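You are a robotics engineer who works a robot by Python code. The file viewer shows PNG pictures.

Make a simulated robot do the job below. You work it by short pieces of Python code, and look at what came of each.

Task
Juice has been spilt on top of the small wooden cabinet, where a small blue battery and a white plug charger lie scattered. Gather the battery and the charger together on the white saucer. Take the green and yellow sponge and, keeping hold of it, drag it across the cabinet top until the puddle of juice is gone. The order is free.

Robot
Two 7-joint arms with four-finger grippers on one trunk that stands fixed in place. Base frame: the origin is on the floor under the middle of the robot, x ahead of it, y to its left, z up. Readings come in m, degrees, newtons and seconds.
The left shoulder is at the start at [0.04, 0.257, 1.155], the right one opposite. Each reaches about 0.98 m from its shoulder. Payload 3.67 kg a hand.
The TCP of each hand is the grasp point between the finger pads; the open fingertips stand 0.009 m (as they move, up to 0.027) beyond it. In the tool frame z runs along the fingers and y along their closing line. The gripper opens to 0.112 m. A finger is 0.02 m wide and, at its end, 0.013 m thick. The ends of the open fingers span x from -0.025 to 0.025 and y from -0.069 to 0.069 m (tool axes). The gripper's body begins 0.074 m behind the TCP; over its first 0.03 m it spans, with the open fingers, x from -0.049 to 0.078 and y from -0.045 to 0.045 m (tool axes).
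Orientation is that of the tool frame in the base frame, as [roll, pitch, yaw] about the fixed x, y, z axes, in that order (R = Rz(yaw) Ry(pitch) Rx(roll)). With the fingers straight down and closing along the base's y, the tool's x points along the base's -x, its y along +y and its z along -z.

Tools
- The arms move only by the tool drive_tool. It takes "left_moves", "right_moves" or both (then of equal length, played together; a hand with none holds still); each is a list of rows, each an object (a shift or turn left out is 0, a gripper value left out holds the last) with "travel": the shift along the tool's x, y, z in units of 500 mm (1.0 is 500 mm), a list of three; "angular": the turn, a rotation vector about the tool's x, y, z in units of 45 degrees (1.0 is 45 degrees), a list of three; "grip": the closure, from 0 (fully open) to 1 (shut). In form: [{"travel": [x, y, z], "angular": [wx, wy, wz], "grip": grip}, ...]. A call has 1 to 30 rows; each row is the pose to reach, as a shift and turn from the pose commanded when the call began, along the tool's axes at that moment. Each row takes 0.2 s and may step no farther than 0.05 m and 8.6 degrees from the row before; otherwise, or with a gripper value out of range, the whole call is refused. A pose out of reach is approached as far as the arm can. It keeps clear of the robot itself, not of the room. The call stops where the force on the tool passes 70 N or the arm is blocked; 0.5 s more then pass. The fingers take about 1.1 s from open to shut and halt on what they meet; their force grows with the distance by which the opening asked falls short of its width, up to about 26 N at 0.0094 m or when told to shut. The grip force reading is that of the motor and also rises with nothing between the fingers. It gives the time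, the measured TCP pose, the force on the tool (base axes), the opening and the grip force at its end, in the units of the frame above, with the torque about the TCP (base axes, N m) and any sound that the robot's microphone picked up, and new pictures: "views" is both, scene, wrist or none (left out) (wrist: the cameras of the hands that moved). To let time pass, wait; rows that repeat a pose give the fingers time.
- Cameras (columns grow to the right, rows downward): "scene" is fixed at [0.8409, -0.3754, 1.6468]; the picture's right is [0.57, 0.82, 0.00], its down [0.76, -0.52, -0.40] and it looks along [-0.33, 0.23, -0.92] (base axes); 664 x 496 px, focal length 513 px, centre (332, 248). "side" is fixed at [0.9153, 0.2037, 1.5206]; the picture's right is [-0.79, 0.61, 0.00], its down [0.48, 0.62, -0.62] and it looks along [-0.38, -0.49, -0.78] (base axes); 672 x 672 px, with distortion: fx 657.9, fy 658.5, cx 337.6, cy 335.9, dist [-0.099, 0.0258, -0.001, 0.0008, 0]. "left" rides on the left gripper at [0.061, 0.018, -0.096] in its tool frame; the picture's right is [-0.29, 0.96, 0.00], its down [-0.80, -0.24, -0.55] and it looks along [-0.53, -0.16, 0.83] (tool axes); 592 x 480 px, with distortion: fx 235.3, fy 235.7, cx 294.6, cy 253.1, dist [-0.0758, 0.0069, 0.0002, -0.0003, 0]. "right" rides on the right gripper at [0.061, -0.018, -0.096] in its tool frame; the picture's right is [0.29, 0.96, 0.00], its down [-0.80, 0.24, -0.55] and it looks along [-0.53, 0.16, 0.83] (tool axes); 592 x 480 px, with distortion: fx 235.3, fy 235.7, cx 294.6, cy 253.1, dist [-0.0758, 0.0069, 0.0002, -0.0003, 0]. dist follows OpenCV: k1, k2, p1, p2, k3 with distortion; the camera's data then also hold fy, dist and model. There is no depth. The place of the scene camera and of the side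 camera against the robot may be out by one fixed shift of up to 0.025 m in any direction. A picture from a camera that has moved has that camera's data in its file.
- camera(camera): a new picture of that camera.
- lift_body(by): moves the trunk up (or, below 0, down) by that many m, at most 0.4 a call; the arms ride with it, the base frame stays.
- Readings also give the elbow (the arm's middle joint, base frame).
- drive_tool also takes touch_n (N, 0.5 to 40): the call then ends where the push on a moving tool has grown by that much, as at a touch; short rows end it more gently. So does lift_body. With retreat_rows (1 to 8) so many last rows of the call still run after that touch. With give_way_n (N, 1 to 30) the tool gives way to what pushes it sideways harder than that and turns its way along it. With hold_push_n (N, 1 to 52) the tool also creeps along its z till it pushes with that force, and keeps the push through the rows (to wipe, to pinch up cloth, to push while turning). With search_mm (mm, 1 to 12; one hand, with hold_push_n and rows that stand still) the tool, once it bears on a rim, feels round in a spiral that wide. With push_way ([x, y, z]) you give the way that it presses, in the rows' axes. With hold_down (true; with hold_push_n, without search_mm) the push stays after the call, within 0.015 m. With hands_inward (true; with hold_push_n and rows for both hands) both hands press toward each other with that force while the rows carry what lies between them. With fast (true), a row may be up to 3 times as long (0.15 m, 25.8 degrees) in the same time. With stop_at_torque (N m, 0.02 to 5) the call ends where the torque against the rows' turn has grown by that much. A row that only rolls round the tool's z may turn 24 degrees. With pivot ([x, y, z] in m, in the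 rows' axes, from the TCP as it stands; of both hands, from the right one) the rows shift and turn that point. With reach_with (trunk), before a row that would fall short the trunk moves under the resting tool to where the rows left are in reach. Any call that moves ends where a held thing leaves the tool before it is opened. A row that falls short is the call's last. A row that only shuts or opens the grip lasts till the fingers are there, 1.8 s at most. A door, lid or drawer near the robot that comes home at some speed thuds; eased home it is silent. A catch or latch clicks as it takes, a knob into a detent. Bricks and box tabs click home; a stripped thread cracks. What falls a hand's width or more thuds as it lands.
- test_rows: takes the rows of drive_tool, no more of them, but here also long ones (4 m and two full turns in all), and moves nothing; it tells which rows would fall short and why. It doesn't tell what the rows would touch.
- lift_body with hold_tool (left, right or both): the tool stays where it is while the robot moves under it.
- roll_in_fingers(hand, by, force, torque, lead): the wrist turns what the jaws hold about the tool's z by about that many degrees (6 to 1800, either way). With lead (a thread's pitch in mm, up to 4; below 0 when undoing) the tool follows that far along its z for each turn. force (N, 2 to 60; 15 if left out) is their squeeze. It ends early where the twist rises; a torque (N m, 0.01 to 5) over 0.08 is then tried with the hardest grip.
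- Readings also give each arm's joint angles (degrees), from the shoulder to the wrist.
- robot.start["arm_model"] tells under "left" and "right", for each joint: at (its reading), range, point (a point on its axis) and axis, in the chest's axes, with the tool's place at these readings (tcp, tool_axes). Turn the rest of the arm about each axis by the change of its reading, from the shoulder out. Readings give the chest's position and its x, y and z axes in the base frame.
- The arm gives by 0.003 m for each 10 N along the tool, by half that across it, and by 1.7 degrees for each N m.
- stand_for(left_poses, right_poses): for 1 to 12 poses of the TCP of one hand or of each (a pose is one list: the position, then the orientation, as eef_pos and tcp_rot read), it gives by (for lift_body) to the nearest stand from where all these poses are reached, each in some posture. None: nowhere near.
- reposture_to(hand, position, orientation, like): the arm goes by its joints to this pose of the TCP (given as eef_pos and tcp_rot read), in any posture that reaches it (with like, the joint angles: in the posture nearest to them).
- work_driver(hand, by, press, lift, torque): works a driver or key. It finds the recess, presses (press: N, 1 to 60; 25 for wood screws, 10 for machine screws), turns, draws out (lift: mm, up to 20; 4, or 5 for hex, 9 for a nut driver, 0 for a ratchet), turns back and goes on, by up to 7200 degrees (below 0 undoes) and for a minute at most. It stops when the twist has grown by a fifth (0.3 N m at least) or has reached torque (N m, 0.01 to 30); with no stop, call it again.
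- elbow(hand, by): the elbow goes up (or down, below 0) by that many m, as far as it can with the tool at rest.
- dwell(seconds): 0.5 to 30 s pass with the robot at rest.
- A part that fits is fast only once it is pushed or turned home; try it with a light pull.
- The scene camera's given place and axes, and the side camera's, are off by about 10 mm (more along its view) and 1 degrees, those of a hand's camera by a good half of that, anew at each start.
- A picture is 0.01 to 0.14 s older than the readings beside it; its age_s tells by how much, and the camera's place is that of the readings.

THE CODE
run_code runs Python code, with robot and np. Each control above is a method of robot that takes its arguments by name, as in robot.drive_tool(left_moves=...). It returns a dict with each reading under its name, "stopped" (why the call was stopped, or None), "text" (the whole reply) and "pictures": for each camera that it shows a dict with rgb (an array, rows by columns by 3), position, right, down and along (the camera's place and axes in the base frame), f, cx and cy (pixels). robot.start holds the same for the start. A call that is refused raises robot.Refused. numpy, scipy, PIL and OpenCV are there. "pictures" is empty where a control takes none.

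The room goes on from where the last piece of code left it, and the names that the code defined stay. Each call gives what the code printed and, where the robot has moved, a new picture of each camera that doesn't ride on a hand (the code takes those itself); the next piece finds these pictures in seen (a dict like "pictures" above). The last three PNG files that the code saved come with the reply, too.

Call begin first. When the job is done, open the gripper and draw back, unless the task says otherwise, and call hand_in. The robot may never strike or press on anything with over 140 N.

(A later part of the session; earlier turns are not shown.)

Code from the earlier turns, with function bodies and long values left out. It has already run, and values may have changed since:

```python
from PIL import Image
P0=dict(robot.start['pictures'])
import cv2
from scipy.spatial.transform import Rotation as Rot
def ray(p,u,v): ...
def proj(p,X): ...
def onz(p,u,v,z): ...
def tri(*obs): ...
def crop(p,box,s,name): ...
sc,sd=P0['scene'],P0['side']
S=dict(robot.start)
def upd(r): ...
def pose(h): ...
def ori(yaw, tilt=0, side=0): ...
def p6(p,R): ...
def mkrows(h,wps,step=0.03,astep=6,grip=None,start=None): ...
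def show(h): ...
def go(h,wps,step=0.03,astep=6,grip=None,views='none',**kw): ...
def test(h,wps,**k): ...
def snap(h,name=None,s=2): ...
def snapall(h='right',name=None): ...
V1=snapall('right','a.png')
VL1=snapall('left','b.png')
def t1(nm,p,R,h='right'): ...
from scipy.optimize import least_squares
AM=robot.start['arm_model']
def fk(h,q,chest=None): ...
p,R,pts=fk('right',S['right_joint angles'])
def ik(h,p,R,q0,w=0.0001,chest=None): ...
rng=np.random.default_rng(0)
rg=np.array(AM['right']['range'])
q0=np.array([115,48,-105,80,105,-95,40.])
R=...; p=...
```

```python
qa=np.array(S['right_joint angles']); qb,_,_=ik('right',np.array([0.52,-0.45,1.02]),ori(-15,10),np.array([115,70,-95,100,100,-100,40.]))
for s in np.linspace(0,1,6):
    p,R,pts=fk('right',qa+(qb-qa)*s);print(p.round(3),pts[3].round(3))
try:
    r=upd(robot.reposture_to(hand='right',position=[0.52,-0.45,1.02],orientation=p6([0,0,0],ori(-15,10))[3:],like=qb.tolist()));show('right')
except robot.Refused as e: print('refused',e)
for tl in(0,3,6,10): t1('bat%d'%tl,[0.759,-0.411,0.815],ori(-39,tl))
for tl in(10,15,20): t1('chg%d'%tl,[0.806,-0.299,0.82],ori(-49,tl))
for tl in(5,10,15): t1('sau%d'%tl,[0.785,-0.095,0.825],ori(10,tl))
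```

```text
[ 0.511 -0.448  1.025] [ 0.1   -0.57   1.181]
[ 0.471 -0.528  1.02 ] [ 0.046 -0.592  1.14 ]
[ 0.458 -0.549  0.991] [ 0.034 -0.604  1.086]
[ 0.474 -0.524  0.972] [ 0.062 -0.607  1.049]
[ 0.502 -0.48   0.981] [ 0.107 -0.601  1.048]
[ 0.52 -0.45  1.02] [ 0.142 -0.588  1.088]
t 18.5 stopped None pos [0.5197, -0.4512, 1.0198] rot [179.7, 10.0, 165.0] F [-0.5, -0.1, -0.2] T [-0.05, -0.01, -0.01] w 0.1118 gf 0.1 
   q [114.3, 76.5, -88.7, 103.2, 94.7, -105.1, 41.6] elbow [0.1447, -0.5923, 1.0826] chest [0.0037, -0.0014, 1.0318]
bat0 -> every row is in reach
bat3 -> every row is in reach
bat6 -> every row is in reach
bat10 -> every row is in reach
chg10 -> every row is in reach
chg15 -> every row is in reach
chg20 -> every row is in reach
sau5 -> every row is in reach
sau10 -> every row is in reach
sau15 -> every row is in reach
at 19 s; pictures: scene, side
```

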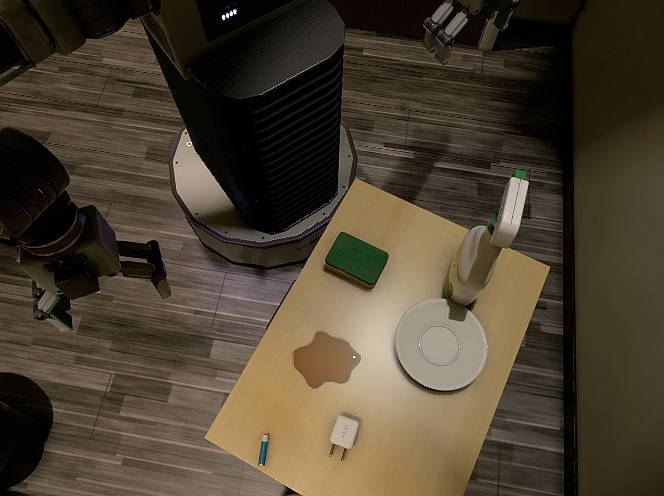

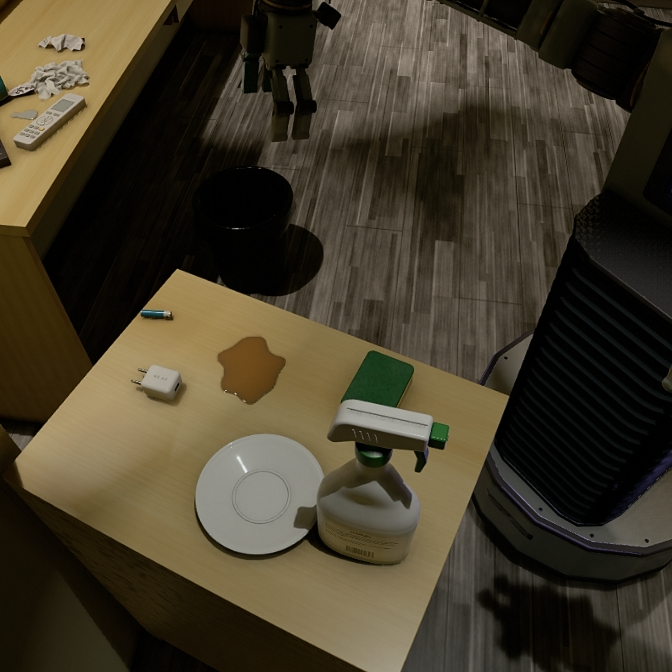

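```python
go('right',[([0.72,-0.385,0.90],ori(-39,0))])
V2=snapall('right','a.png')
go('right',[([0.72,-0.20,0.92],ori(-5,5))])
V3=snapall('right','b.png')
```

```text
t 20.9 stopped None pos [0.7196, -0.3835, 0.9007] rot [-179.8, 0.0, 141.0] F [-0.1, 0.1, 0.2] T [0.01, -0.02, 0.0] w 0.1118 gf 0.2 
   q [99.8, 40.4, -94.3, 56.4, 94.8, -95.9, 54.9] elbow [0.3246, -0.4583, 1.0808] chest [0.004, -0.0005, 1.0351]
    ["right joints allow a turn about the tool's z of: [120.0, -220.0]"]
t 22.8 stopped None pos [0.7215, -0.2001, 0.9183] rot [-179.4, 5.0, 175.1] F [0.0, -0.1, 0.0] T [-0.01, 0.02, 0.01] w 0.1118 gf 0.0 
   q [101.1, 29.6, -92.8, 65.2, 93.8, -92.8, 40.4] elbow [0.3567, -0.4006, 1.0951] chest [0.006, 0.001, 1.0321]
    ["right joints allow a turn about the tool's z of: [130.0, -210.0]"]
at 23 s; pictures: scene, side, a.png, b.png
```

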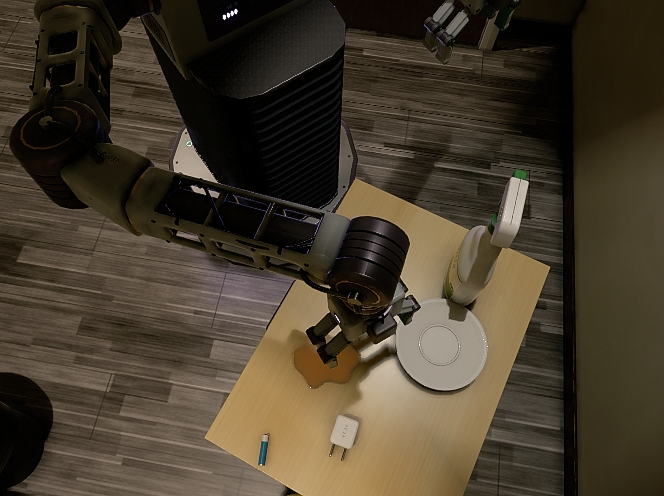

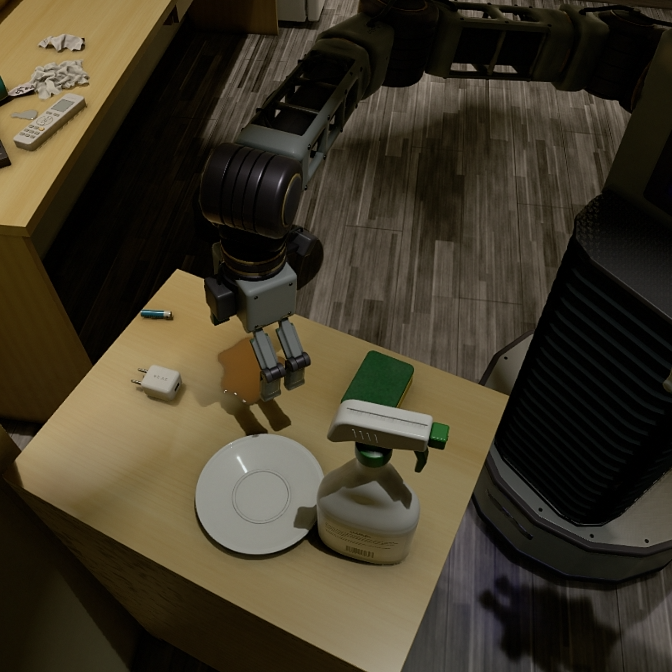

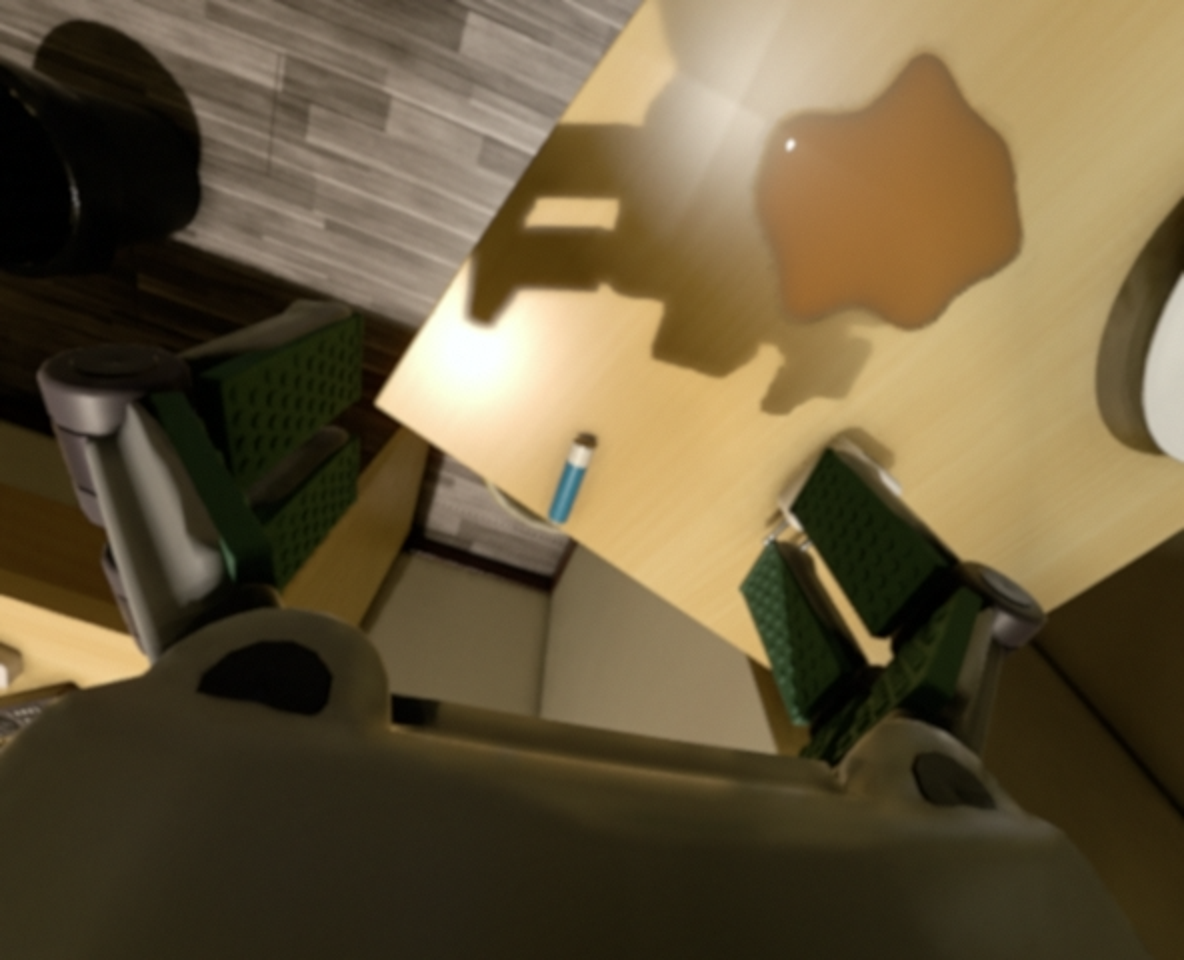

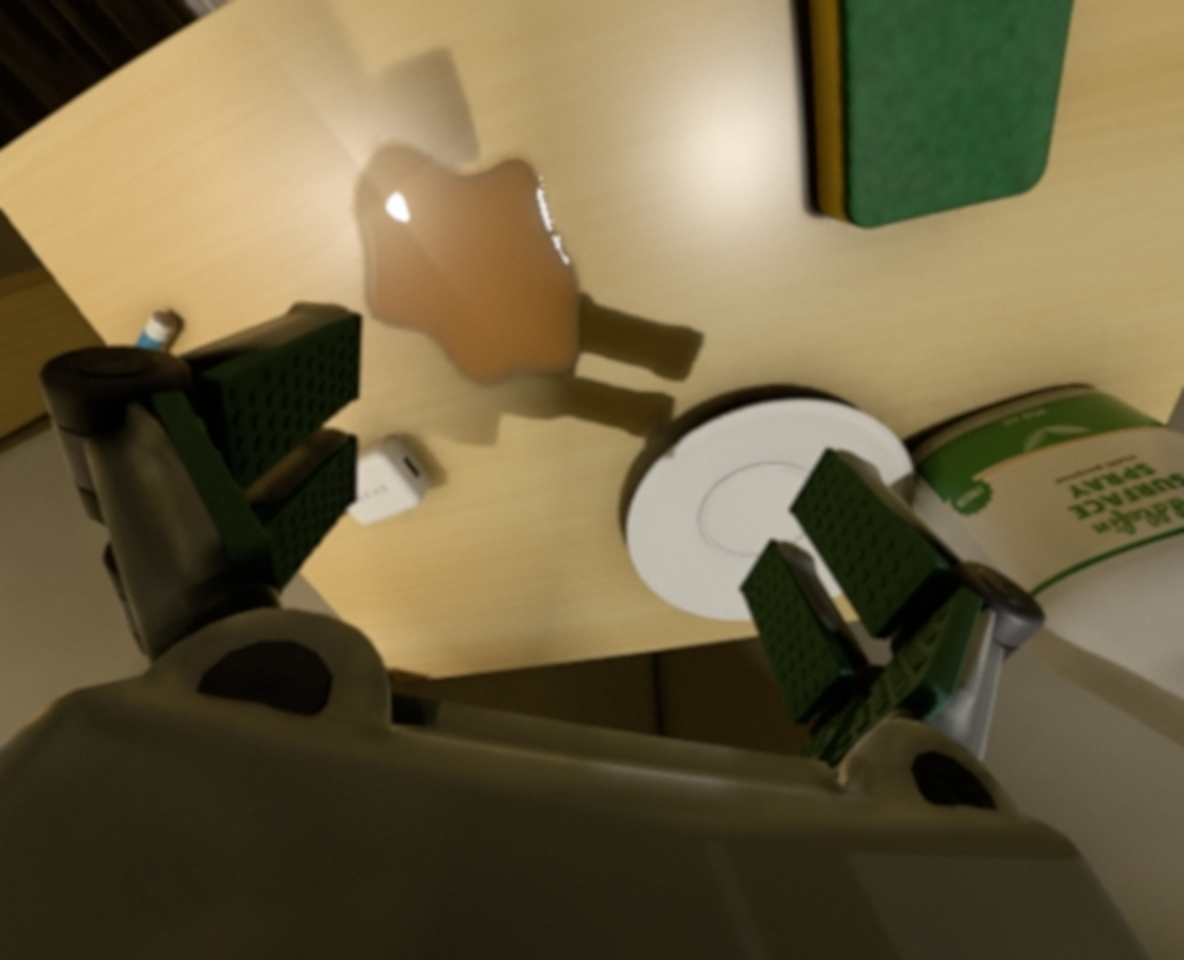

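```python
go('right',[([0.69,-0.372,0.88],ori(-39,0))],grip=0.9)
go('right',[([0.69,-0.372,0.85],ori(-39,0))],grip=0.9)
V4=snapall('right','a.png')
go('right',[([0.69,-0.372,0.81],ori(-39,0))],step=0.002,touch_n=3)
V5=snapall('right','b.png')
```

```text
t 24.5 stopped None pos [0.6886, -0.3731, 0.88] rot [179.5, -0.4, 140.8] F [-0.1, 1.0, 0.8] T [0.02, -0.01, 0.0] w 0.0116 gf 0.0 
   q [97.5, 47.1, -92.7, 68.9, 94.2, -93.8, 61.1] elbow [0.3011, -0.4932, 1.073] chest [0.0053, -0.0005, 1.039]
    ["right joints allow a turn about the tool's z of: [110.0, -230.0]"]
t 25.4 stopped None pos [0.6889, -0.3715, 0.8496] rot [-179.9, 0.1, 141.3] F [0.0, 0.2, -0.1] T [-0.01, -0.03, 0.01] w 0.0116 gf 0.0 
   q [95.0, 46.8, -93.1, 69.0, 92.8, -91.6, 60.9] elbow [0.3037, -0.4906, 1.0627] chest [0.0053, -0.0001, 1.039]
    ["right joints allow a turn about the tool's z of: [110.0, -230.0]"]
t 28.6 stopped stopped in row 14 (right hand): the force on the tool changed by as much as was asked; the commanded pose now lies on the row's line, as far along as the tool got pos [0.6914, -0.3717, 0.8266] rot [-179.9, 0.0, 140.9] F [-1.2, -1.8, 2.5] T [0.0, 0.02, 0.05] w 0.0112 gf 0.0 
   q [92.9, 46.7, -93.0, 68.8, 92.0, -89.8, 61.3] elbow [0.303, -0.4871, 1.0508] chest [0.0051, -0.0, 1.039]
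    ["right joints allow a turn about the tool's z of: [110.0, -230.0]", "stopped in row 14 (right hand): the force on the tool changed by as much as was asked; the commanded pose now lies on the row's line, as far along as the tool got"]
at 29 s; pictures: scene, side, a.png, b.png
```

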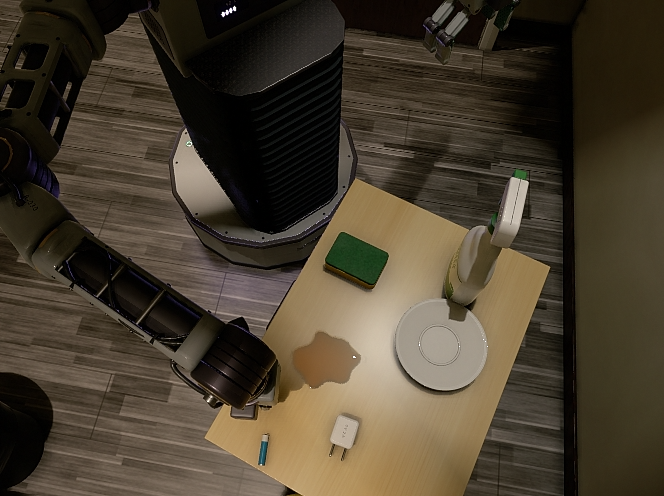

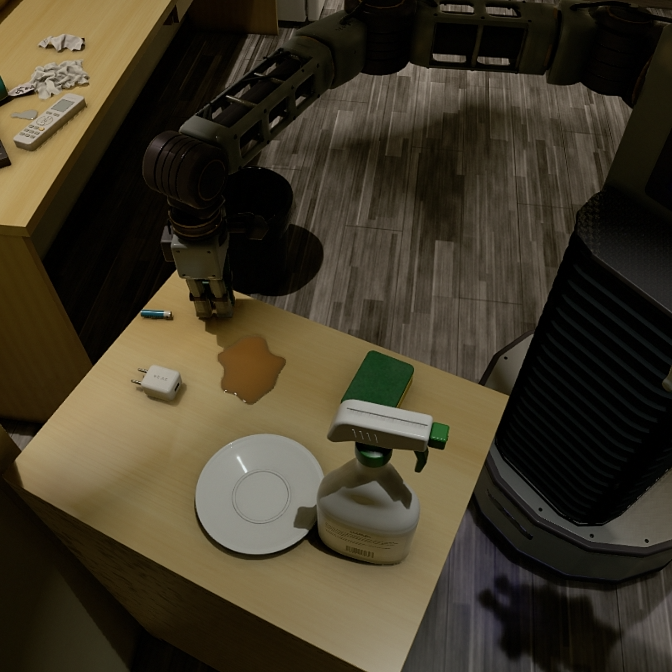

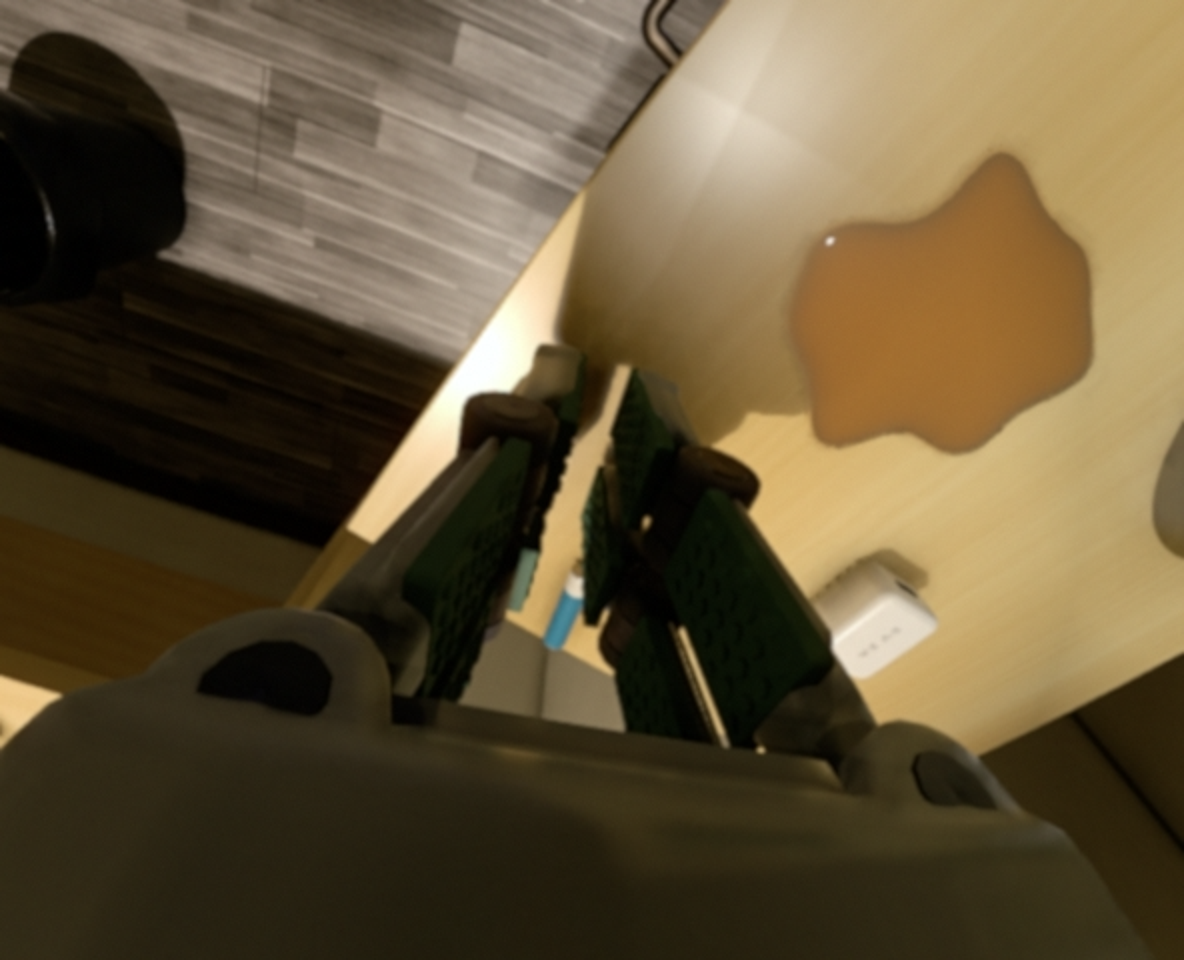

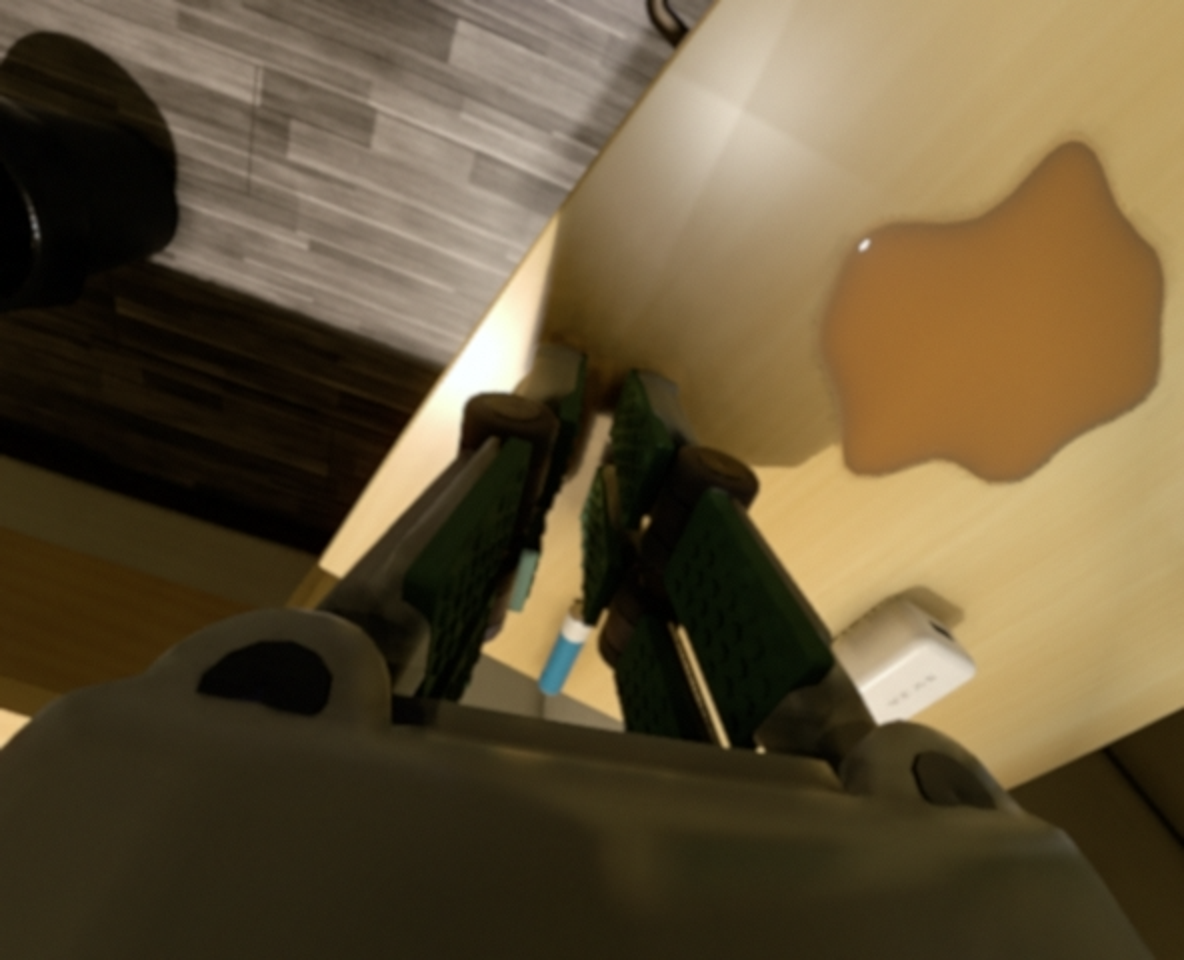

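```python
go('right',[([0.69,-0.372,0.87],ori(-39,0))],grip=0.9)
ZT=0.800
def corr(p,d):
    # d: shift (3) and rotation (3) in the camera's own axes
    M=np.array([p['right'],p['down'],p['along']]).T
    q=dict(p); q['position']=np.array(p['position'])+M@d[:3]
    M2=M@Rot.from_rotvec(d[3:]).as_matrix(); q['right'],q['down'],q['along']=M2.T
    return q
h=lambda u,v:(u/2,v/2)
sa=lambda u,v:(190+u/3,160+v/3); sb=lambda u,v:(u/2,250+v/2)
Rr=lambda V:V['right']
feats={
 'A':(ZT,[('r',P0['right'],(223,267)),('r',Rr(V1),h(440,447)),('r',Rr(V2),h(375,404)),('r',Rr(V4),h(346,529)),('r',Rr(V5),h(317,565)),('sc',sc,sa(44,832)),('sd',sd,sb(356,37))]),
 'B':(ZT,[('r',P0['right'],(497,224)),('sc',sc,sa(501,56)),('sd',sd,sb(1020,291)),('l',P0['left'],(266,125)),('l',VL1['left'],h(387,374))]),
 'C':(ZT,[('sc',sc,sa(1081,321)),('l',P0['left'],(393,266)),('l',VL1['left'],h(641,587))]),
 'batmid':(0.807,[('r',Rr(V1),h(549,529)),('r',Rr(V2),h(578,464)),('r',Rr(V3),h(151,336)),('r',Rr(V4),h(572,597)),('r',Rr(V5),h(572,640)),('sc',sc,sa(225,843)),('sd',sd,sb(329,129))]),
 'batend':(0.806,[('r',Rr(V1),h(521,555)),('r',Rr(V2),h(558,519)),('r',Rr(V4),h(552,645)),('r',Rr(V5),h(549,690)),('sc',sc,sa(215,913)),('sd',sd,sb(283,127))]),
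 'pud1':(0.801,[('r',Rr(V2),h(927,53)),('r',Rr(V4),h(1002,153)),('r',Rr(V5),h(1075,141)),('r',Rr(V3),h(522,160)),('sc',sc,sa(391,515)),('sd',sd,sb(571,222))]),
 'chgtxt':(None,[('r',Rr(V1),h(690,608)),('r',Rr(V4),h(880,642)),('r',Rr(V5),h(912,690)),('sc',sc,sa(465,813)),('sd',sd,sb(321,256))]),
 'sau':(None,[('r',Rr(V3),h(763,508)),('sc',sc,sa(749,555)),('sd',sd,sb(522,494)),('l',P0['left'],(285,290))]),
 'noz':(None,[('sc',sc,sa(991,42)),('sd',sd,sb(880,358))]),
}
fing=[((0.025,-0.056,0.009),(361,315)),((0.005,-0.056,0.009),(359,398)),((-0.005,-0.056,0.009),(356,436)),((-0.025,-0.056,0.009),(356,500)),((0.025,0.056,0.009),(829,449)),((0.005,0.056,0.009),(791,508)),((-0.005,0.056,0.009),(772,541)),((-0.025,0.056,0.009),(741,589))]
fing2=[((0.025,-0.0058,0.0268),(586,350)),((0.025,0.0058,0.0268),(632,367))]
names=list(feats); X0=np.array([tri(*[(p,*uv) for _,p,uv in feats[n][1]])[0] for n in names])
ci={'r':0,'l':1,'sc':2,'sd':3}
def res(x,verbose=False):
    D=x[:24].reshape(4,6);X=x[24:].reshape(-1,3);o=[]
    for n,Xi in zip(names,X):
        z,obs=feats[n]
        e=[proj(corr(p,D[ci[c]]),Xi)[0]-np.array(uv) for c,p,uv in obs]
        if verbose: print(n,Xi.round(4),np.round(e,1).tolist())
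        o+=list(np.ravel(e)/1.0)
        if z: o.append((Xi[2]-z)/0.001)
    for V,ff in((V2,fing),(V4,fing2)):
        p,R=V['pose']
        e=[proj(corr(V['right'],D[0]),p+R.apply(t))[0]-np.array(uv)/2 for t,uv in ff]
        if verbose: print('fing',np.round(e,1).tolist())
        o+=list(np.ravel(e)/2.0)
    o+=list(D[:2,:3].ravel()/0.005)+list(D[:2,3:].ravel()/0.012)+list(D[2:,:3].ravel()/0.02)+list(D[2:,3:].ravel()/0.02)
    return np.array(o)
s=least_squares(res,np.r_[np.zeros(24),X0.ravel()],loss='soft_l1',x_scale=0.01)
res(s.x,True);DC=s.x[:24].reshape(4,6);print(DC.round(4))
```

```text
t 29.5 stopped None pos [0.6891, -0.3724, 0.8698] rot [-179.9, 0.0, 140.9] F [1.3, -0.1, -0.7] T [-0.02, -0.02, 0.03] w 0.0116 gf 0.2 
   q [95.6, 46.9, -91.0, 68.8, 92.3, -94.1, 61.2] elbow [0.3027, -0.4907, 1.0643] chest [0.0055, -0.0001, 1.039]
    ["right joints allow a turn about the tool's z of: [110.0, -230.0]"]
A [ 0.6965 -0.477   0.7997] [[-0.0, 0.5], [-1.4, 0.9], [-0.9, -0.6], [1.3, -1.2], [-0.2, 1.5], [-0.1, -0.7], [-0.0, 0.8]]
B [ 0.4635 -0.0179  0.7999] [[0.8, -0.3], [0.0, 0.4], [0.1, 0.4], [0.1, 0.5], [-1.2, 0.0]]
C [0.7996 0.1554 0.8   ] [[-0.1, 0.2], [0.7, 0.1], [-0.5, -0.1]]
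batmid [ 0.7564 -0.4045  0.8073] [[0.2, 1.5], [-0.9, 0.3], [-0.2, -0.3], [3.5, -1.6], [-0.1, -0.3], [0.2, 0.6], [-0.6, -0.4]]
batend [ 0.7808 -0.426   0.8064] [[0.0, 1.3], [-0.9, 0.3], [2.1, -0.8], [-0.3, -0.4], [0.0, 0.5], [0.2, -0.2]]
pud1 [ 0.6629 -0.239   0.8006] [[0.3, -1.3], [5.3, -0.1], [-2.4, 2.2], [0.2, -0.4], [-0.1, -0.6], [-0.6, -0.4]]
chgtxt [ 0.8134 -0.2977  0.8236] [[1.2, 0.5], [0.7, 0.0], [-2.9, 0.0], [-0.1, -0.3], [-0.0, 0.1]]
sau [ 0.7945 -0.0924  0.8045] [[-1.0, 0.5], [0.2, -0.1], [0.9, -0.1], [0.4, -0.5]]
noz [0.6955 0.0568 1.0642] [[-0.0, -0.1], [-0.1, 0.0]]
fing [[0.1, -0.5], [-0.5, 0.8], [0.6, 0.6], [-0.0, 1.5], [-0.7, -1.3], [-1.3, 1.6], [-0.6, -0.6], [-1.0, 0.9]]
fing [[4.1, -0.3], [2.4, -2.6]]
[[ 0.0018  0.0034  0.003   0.0066 -0.0112  0.0087]
 [-0.0031  0.002  -0.0015  0.0009 -0.0094 -0.0088]
 [ 0.0212 -0.0146  0.0168 -0.0113  0.0128  0.0061]
 [ 0.0106  0.0106  0.0026 -0.0097 -0.0114 -0.0044]]
at 30 s; pictures: scene, side
```

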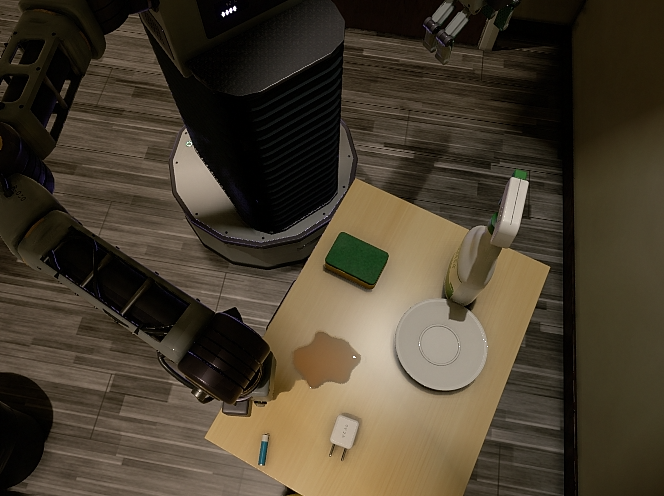

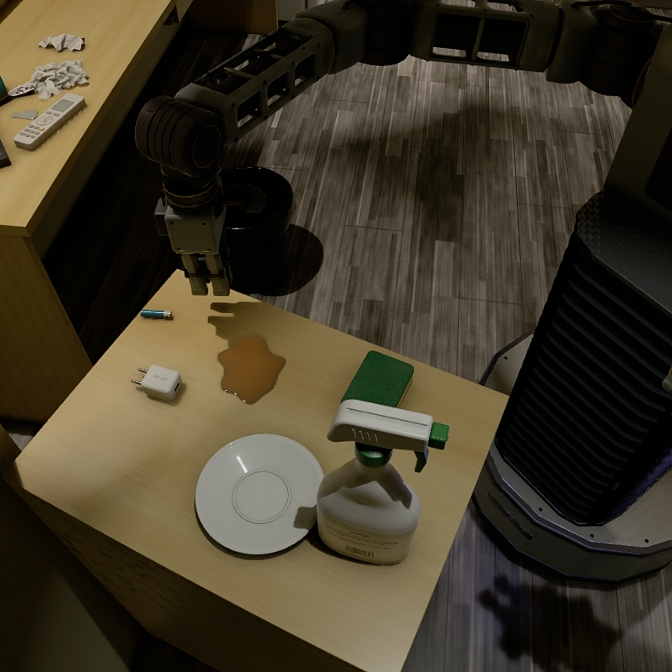

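```python
CI={'right':0,'left':1,'scene':2,'side':3}
def C(p,c): return corr(p,DC[CI[c]])
SC,SD=C(sc,'scene'),C(sd,'side')
def ortho(p,z,xr=(0.44,1.0),yr=(-0.5,0.12),res=0.0006,grid=0.05):
    xs=np.arange(xr[1],xr[0],-res);ys=np.arange(yr[1],yr[0],-res)
    Y,X=np.meshgrid(ys,xs);Pw=np.c_[X.ravel(),Y.ravel(),np.full(X.size,z)]
    Xc=(Pw-p['position'])@np.array([p['right'],p['down'],p['along']]).T
    x,y=Xc[:,0]/Xc[:,2],Xc[:,1]/Xc[:,2];r2=x*x+y*y;k=np.array(p.get('dist',np.zeros(5)))
    f=1+k[0]*r2+k[1]*r2*r2
    u=(x*f+2*k[2]*x*y+k[3]*(r2+2*x*x))*p['f']+p['cx']-0.5;v=(y*f+k[2]*(r2+2*y*y)+2*k[3]*x*y)*p.get('fy',p['f'])+p['cy']-0.5
    u[(Xc[:,2]<=0)|(r2>4)]=-10
    im=cv2.remap(p['rgb'],u.reshape(X.shape).astype('f4'),v.reshape(X.shape).astype('f4'),cv2.INTER_CUBIC)
    if grid:
        for gx in np.arange(np.ceil(xr[0]/grid)*grid,xr[1],grid):
            r_=int(round((xr[1]-gx)/res));im[r_:r_+1,::4]=(0,255,255);cv2.putText(im,'%.2f'%gx,(2,r_-2),0,0.4,(255,255,255))
        for gy in np.arange(np.ceil(yr[0]/grid)*grid,yr[1],grid):
            c_=int(round((yr[1]-gy)/res));im[::4,c_:c_+1]=(0,255,255);cv2.putText(im,'%.2f'%gy,(c_+2,12),0,0.4,(255,255,255))
    return im
Image.fromarray(ortho(SC,0.801)).save('a.png')
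for n,a,b,z in [('bat',sa(227,822),sa(215,916),0.806),('chg top long',sa(482,772),sa(452,862),0.823),('chg top wide',sa(432,803),sa(497,825),0.823),('sponge long',sa(455,213),sa(600,283),0.83),('sponge short',sa(455,213),sa(402,302),0.83),('sponge diag',sa(455,213),sa(550,379),0.83),('saucer',sa(616,553),sa(894,555),0.815)]:
    A=onz(SC,*a,z);B=onz(SC,*b,z);d=B-A;print(n,A.round(3),B.round(3),'mid',((A+B)/2).round(4),np.linalg.norm(d).round(4),np.degrees(np.arctan2(d[1],d[0])).round(1))
print('sponge top corner',tri((SC,*sa(457,217)),(SD,*sb(826,234)),(C(V1['right'],'right'),*h(1130,231))))
print('sponge top corner',tri((SC,*sa(406,300)),(SD,*sb(745,203)),(C(V1['right'],'right'),*h(1013,272))))
print('sponge top corner',tri((SC,*sa(547,375)),(C(V3['right'],'right'),*h(856,221)),(C(V1['right'],'right'),*h(1017,420))))
print('bottle head rear',tri((SC,*sa(945,222)),(SD,*sb(675,325))))
```

```text
bat [ 0.748 -0.398  0.806] [ 0.781 -0.426  0.806] mid [ 0.7645 -0.4123  0.806 ] 0.0441 -39.9
chg top long [ 0.803 -0.279  0.823] [ 0.829 -0.316  0.823] mid [ 0.8158 -0.2978  0.823 ] 0.045 -55.1
chg top wide [ 0.801 -0.309  0.823] [ 0.828 -0.288  0.823] mid [ 0.8141 -0.2983  0.823 ] 0.0339 37.2
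sponge long [ 0.545 -0.113  0.83 ] [ 0.628 -0.07   0.83 ] mid [ 0.5864 -0.0916  0.83  ] 0.0926 27.1
sponge short [ 0.545 -0.113  0.83 ] [ 0.573 -0.169  0.83 ] mid [ 0.5591 -0.1409  0.83  ] 0.063 -63.7
sponge diag [ 0.545 -0.113  0.83 ] [ 0.657 -0.128  0.83 ] mid [ 0.6012 -0.1204  0.83  ] 0.1132 -7.9
saucer [ 0.753 -0.154  0.815] [ 0.84  -0.032  0.815] mid [ 0.7964 -0.0929  0.815 ] 0.1498 54.6
sponge top corner (array([ 0.5497, -0.1133,  0.8319]), [0.0011, 0.0007, 0.0005])
sponge top corner (array([ 0.5738, -0.1657,  0.828 ]), [0.0012, 0.0006, 0.001])
sponge top corner (array([ 0.6544, -0.126 ,  0.8303]), [0.0021, 0.0025, 0.0015])
bottle head rear (array([ 0.7454, -0.0101,  1.0507]), [0.0002, 0.0002])
at 30 s; pictures: a.png
```

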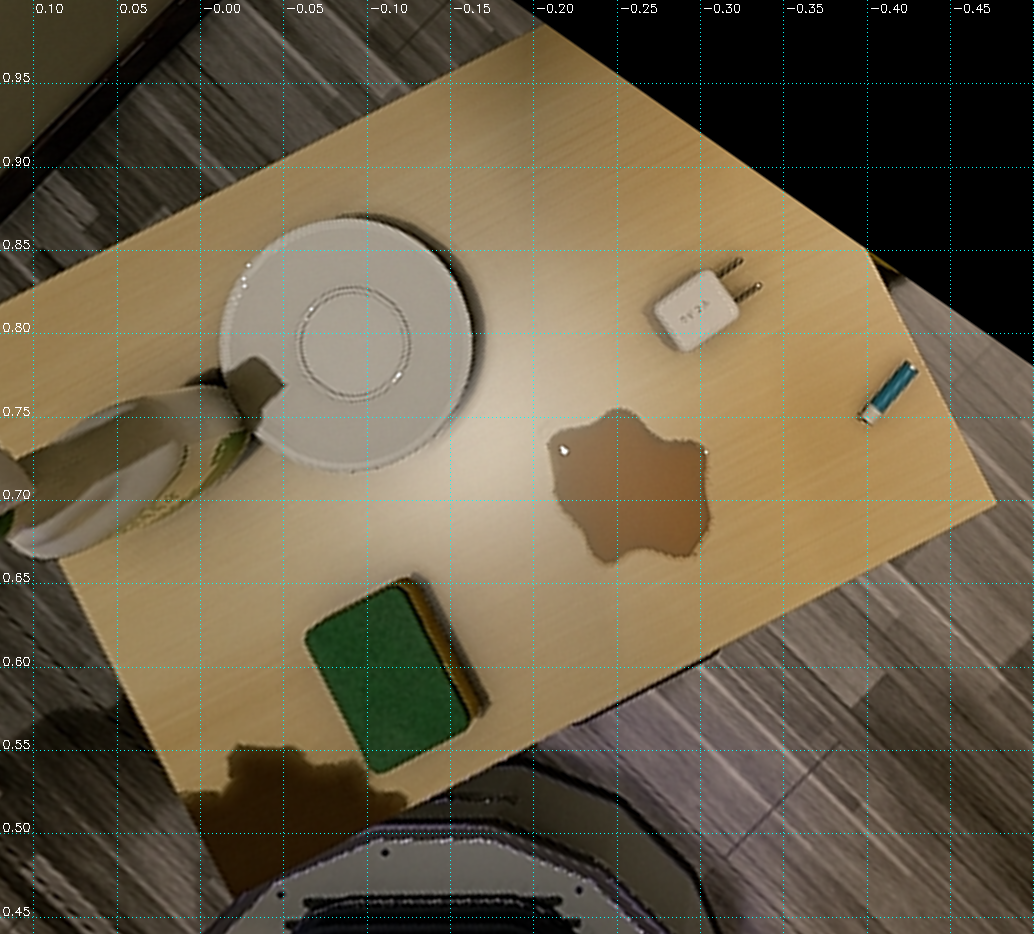

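```python
# rim fit
rim=[(SC,sa(*p)) for p in[(616,548),(650,455),(735,416),(890,540),(860,646),(765,691),(655,640)]]+[(SD,sb(*p)) for p in[(391,490),(530,367),(510,608),(430,400),(425,573),(600,574),(610,392)]]
f=lambda x:[np.linalg.norm(onz(p,*uv,x[2])[:2]-x[:2])-x[3] for p,uv in rim]
s=least_squares(f,[0.795,-0.09,0.815,0.075]);print('rim',s.x.round(4),np.round(s.fun,4))
def wide(w): return float(np.clip(1-w/0.112,0,1))
Rc=ori(-53,16)
tipc=np.array([0.8148,-0.2982,0.800+0.0125])   # where the middle of the fingertip line should be
Pc=tipc-Rc.apply([0,0,0.026]); print(Pc)
go('right',[([0.72,-0.36,0.90],None),(Pc+[0,0,0.055],Rc)],grip=wide(0.07))
V6=snapall('right','a.png')
def mark(p,pts,name,s=2,box=None):
    im=cv2.resize(p['rgb'],None,fx=s,fy=s,interpolation=cv2.INTER_CUBIC)
    for u,v in proj(p,np.array(pts)): cv2.circle(im,(int(u*s),int(v*s)),3,(255,0,0),-1)
    im=Image.fromarray(im)
    if box: im=im.crop([b*s for b in box])
    im.save(name)
def rect(c,hd,l,w,z):
    R=Rot.from_euler('z',hd,degrees=True)
    return [np.r_[c[:2],z]+R.apply([a*l/2,b*w/2,0]) for a in(-1,0,1) for b in(-1,0,1)]
mark(C(V6['right'],'right'),rect(tipc,-53,0.045,0.034,0.823),'a.png',3,(150,100,450,400))
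```

```text
rim [ 0.7941 -0.0938  0.8217  0.0737] [-0.0001 -0.0002  0.0002  0.     -0.0013  0.0002 -0.0002 -0.0005 -0.0014
  0.0013  0.0019  0.0001 -0.0006  0.0006]
[ 0.81048705 -0.29247652  0.8374928 ]
t 31.8 stopped None pos [0.8107, -0.2924, 0.8938] rot [179.6, 16.0, 127.0] F [0.3, -0.1, -0.3] T [-0.02, 0.0, 0.01] w 0.0706 gf 0.0 
   q [98.0, 19.3, -96.0, 38.0, 82.2, -88.1, 71.3] elbow [0.3792, -0.3388, 1.0808] chest [0.0065, 0.0007, 1.0347]
    ["right joints allow a turn about the tool's z of: [100.0, -240.0]"]
at 32 s; pictures: scene, side, a.png
```

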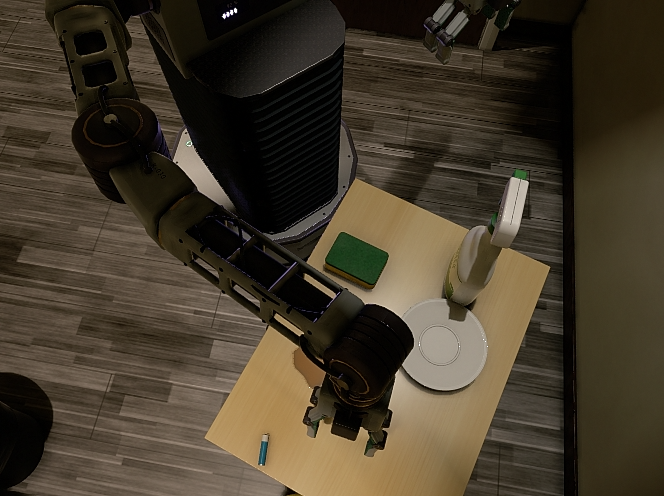

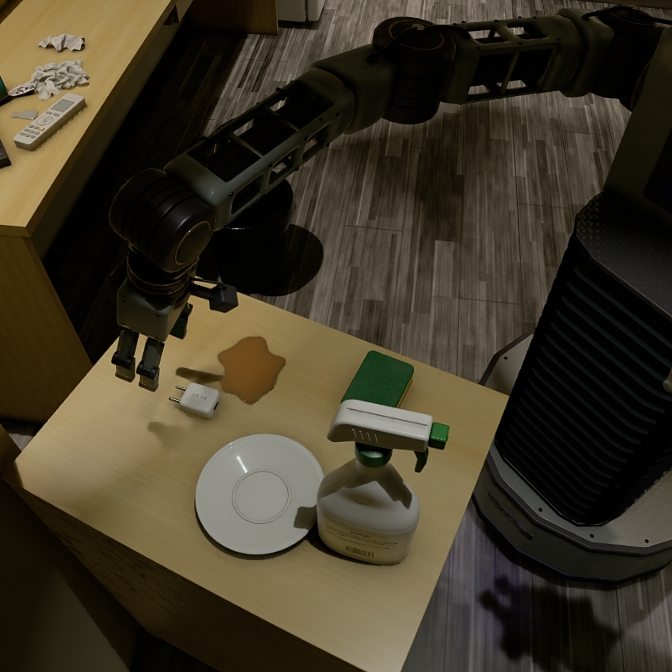

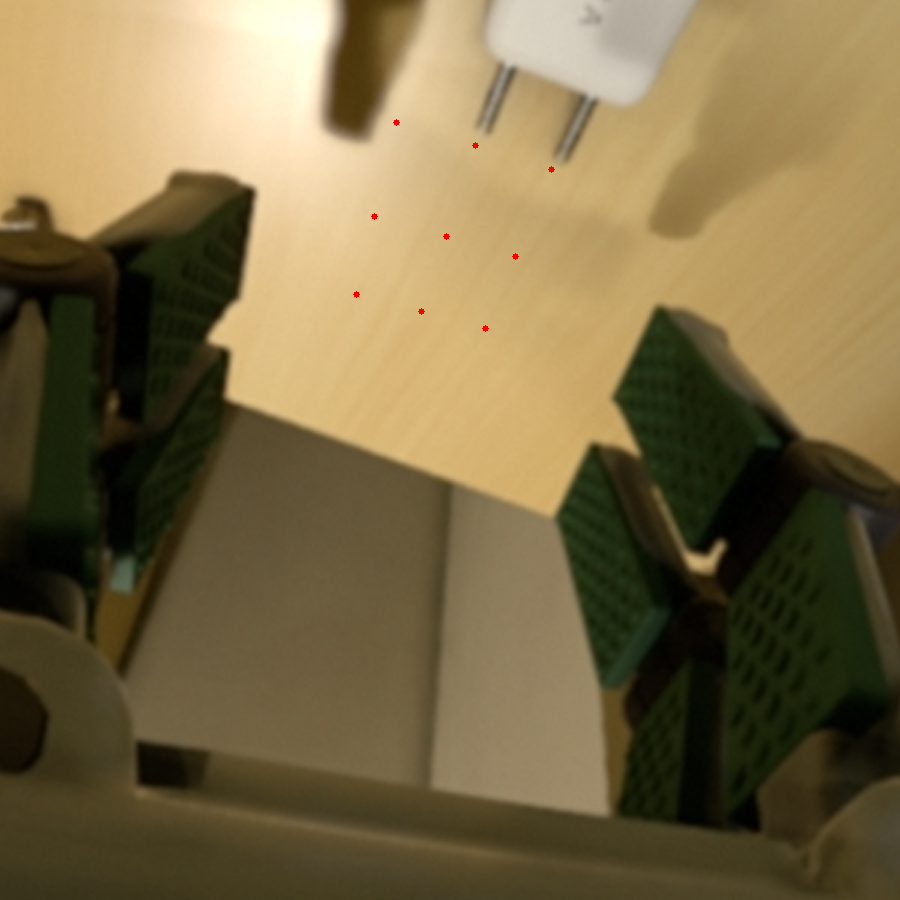

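```python
print(S['text'][-400:])
r=upd(robot.dwell(seconds=1.0));show('right')
V7=snapall('right','a.png')
a=ortho(C(V7['side'],'side'),0.823,xr=(0.6,0.92),yr=(-0.48,-0.02),res=0.0006)
b=ortho(C(V7['right'],'right'),0.823,xr=(0.6,0.92),yr=(-0.48,-0.02),res=0.0006)
Image.fromarray(np.vstack([a,b])).save('b.png')
```

```text
[-0.02, 0.0, 0.01]
right_width: 0.0706
right_grip_force: 0.0
right_joint angles: [98.0, 19.3, -96.0, 38.0, 82.2, -88.1, 71.3]
right_elbow: [0.3792, -0.3388, 1.0808]
right joints allow a turn about the tool's z of: [100.0, -240.0]
trunk travel left (down, up): [-0.16, 0.354]
chest position: [0.0065, 0.0007, 1.0347]
chest axes: [[1.0, 0.0001, -0.0052], [-0.0001, 1.0, -0.0003], [0.0052, 0.0003, 1.0]]
t 32.8 stopped None pos [0.8107, -0.2921, 0.8936] rot [179.6, 16.0, 127.0] F [0.9, -0.4, 0.3] T [-0.01, 0.06, 0.0] w 0.0706 gf 0.1 
   q [97.9, 19.2, -96.0, 37.9, 82.2, -88.1, 71.3] elbow [0.3792, -0.3388, 1.0808] chest [0.0066, 0.0008, 1.0347]
at 33 s; pictures: scene, side, a.png, b.png
```

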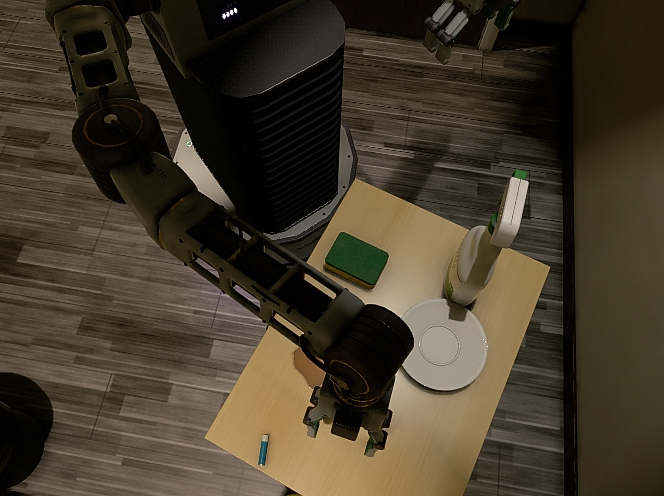

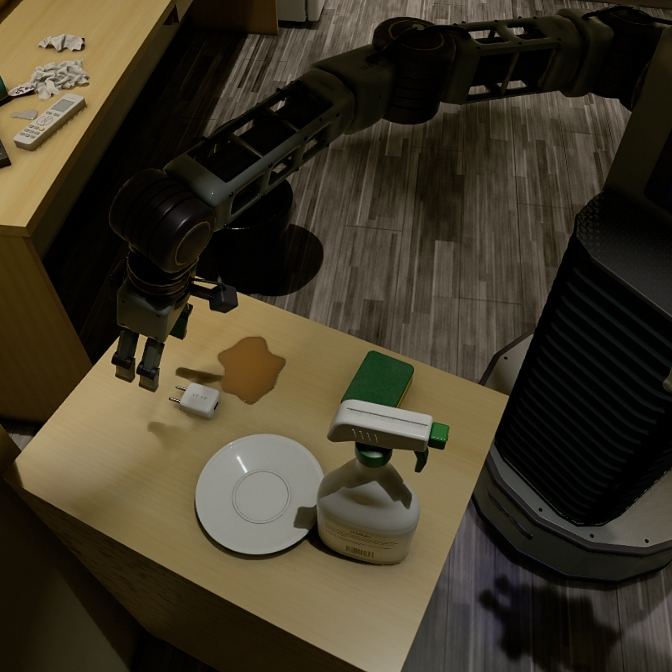

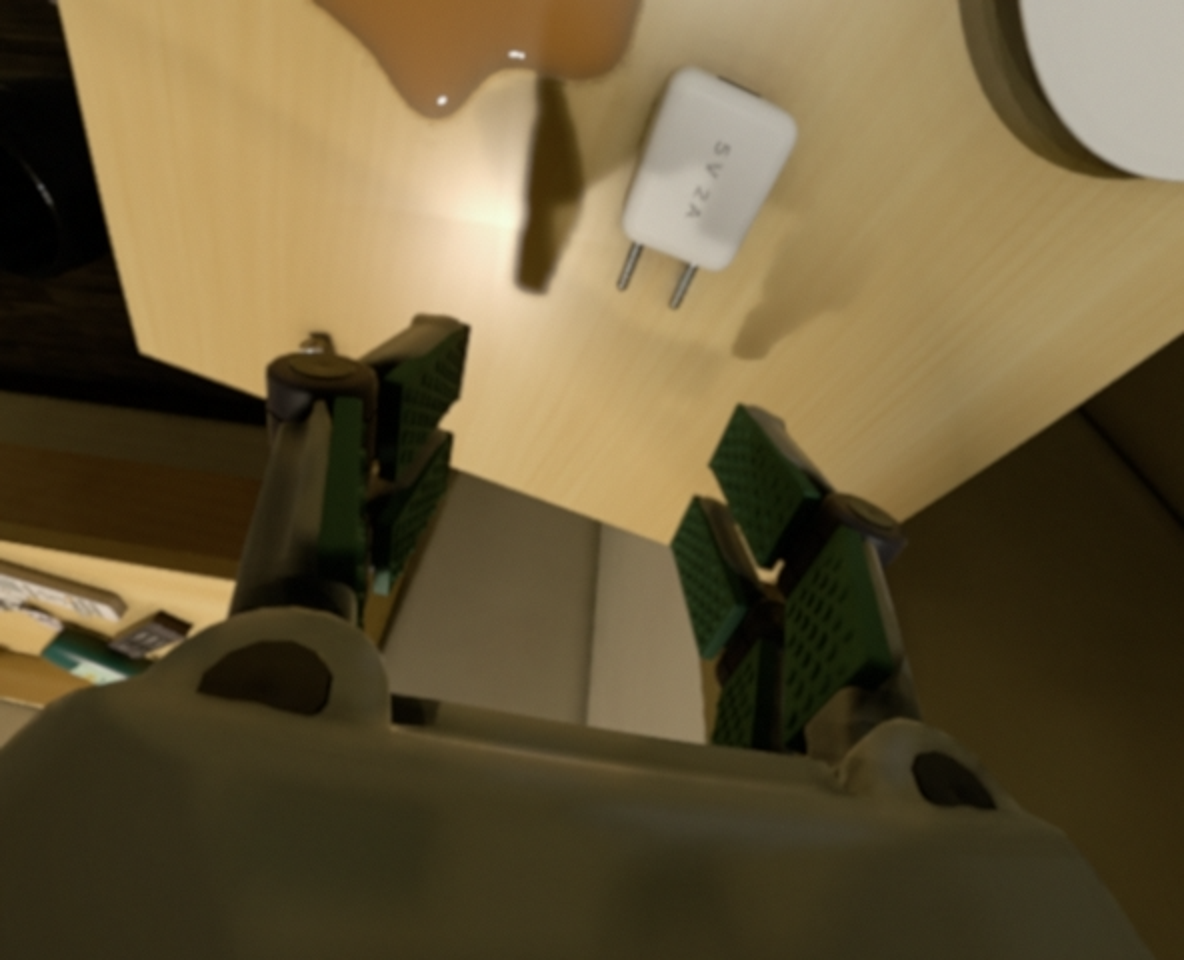

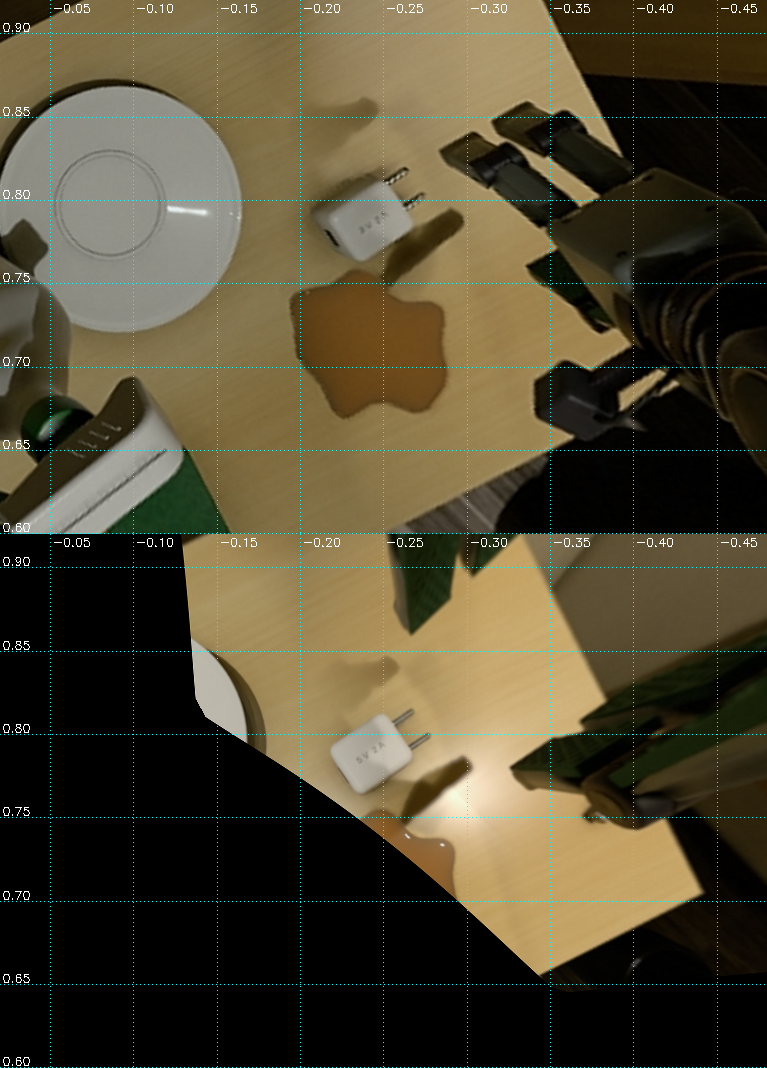

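```python
p=C(V7['right'],'right')
cs=[onz(p,*h(u,v),0.820) for u,v in[(679,62),(803,117),(719,275),(617,229)]];print(np.round(cs,4),np.mean(cs,0))
d=(cs[2]+cs[3]-cs[0]-cs[1])/2;print(np.degrees(np.arctan2(d[1],d[0])),np.linalg.norm(d),np.linalg.norm(cs[1]-cs[0]))
Rc=ori(-54,14)
tipc=np.r_[np.mean(cs,0)[:2],0.800+0.0125]
Pc=tipc-Rc.apply([0,0,0.026]); print(Pc)
go('right',[(Pc+[0,0,0.04],Rc)],grip=wide(0.066),step=0.02)
V8=snapall('right')
mark(C(V8['right'],'right'),rect(tipc,-54,0.045,0.034,0.821),'a.png',3,(150,80,450,380))
```

```text
[[ 0.7632 -0.2349  0.82  ]
 [ 0.7905 -0.2154  0.82  ]
 [ 0.8145 -0.2512  0.82  ]
 [ 0.7856 -0.2689  0.82  ]] [ 0.78848053 -0.24259942  0.82      ]
-56.40267721591453 0.04191008598660983 0.033476852737976646
[ 0.78478338 -0.23751072  0.83772769]
t 34.2 stopped None pos [0.7854, -0.2382, 0.8763] rot [-179.6, 14.2, 126.2] F [-0.1, 0.1, 0.7] T [0.02, 0.01, -0.04] w 0.0657 gf 0.1 
   q [97.3, 20.2, -96.0, 47.6, 83.2, -90.0, 80.9] elbow [0.3785, -0.347, 1.0799] chest [0.0057, 0.0007, 1.0364]
    ["right joints allow a turn about the tool's z of: [90.0, -250.0]"]
at 34 s; pictures: scene, side, a.png
```

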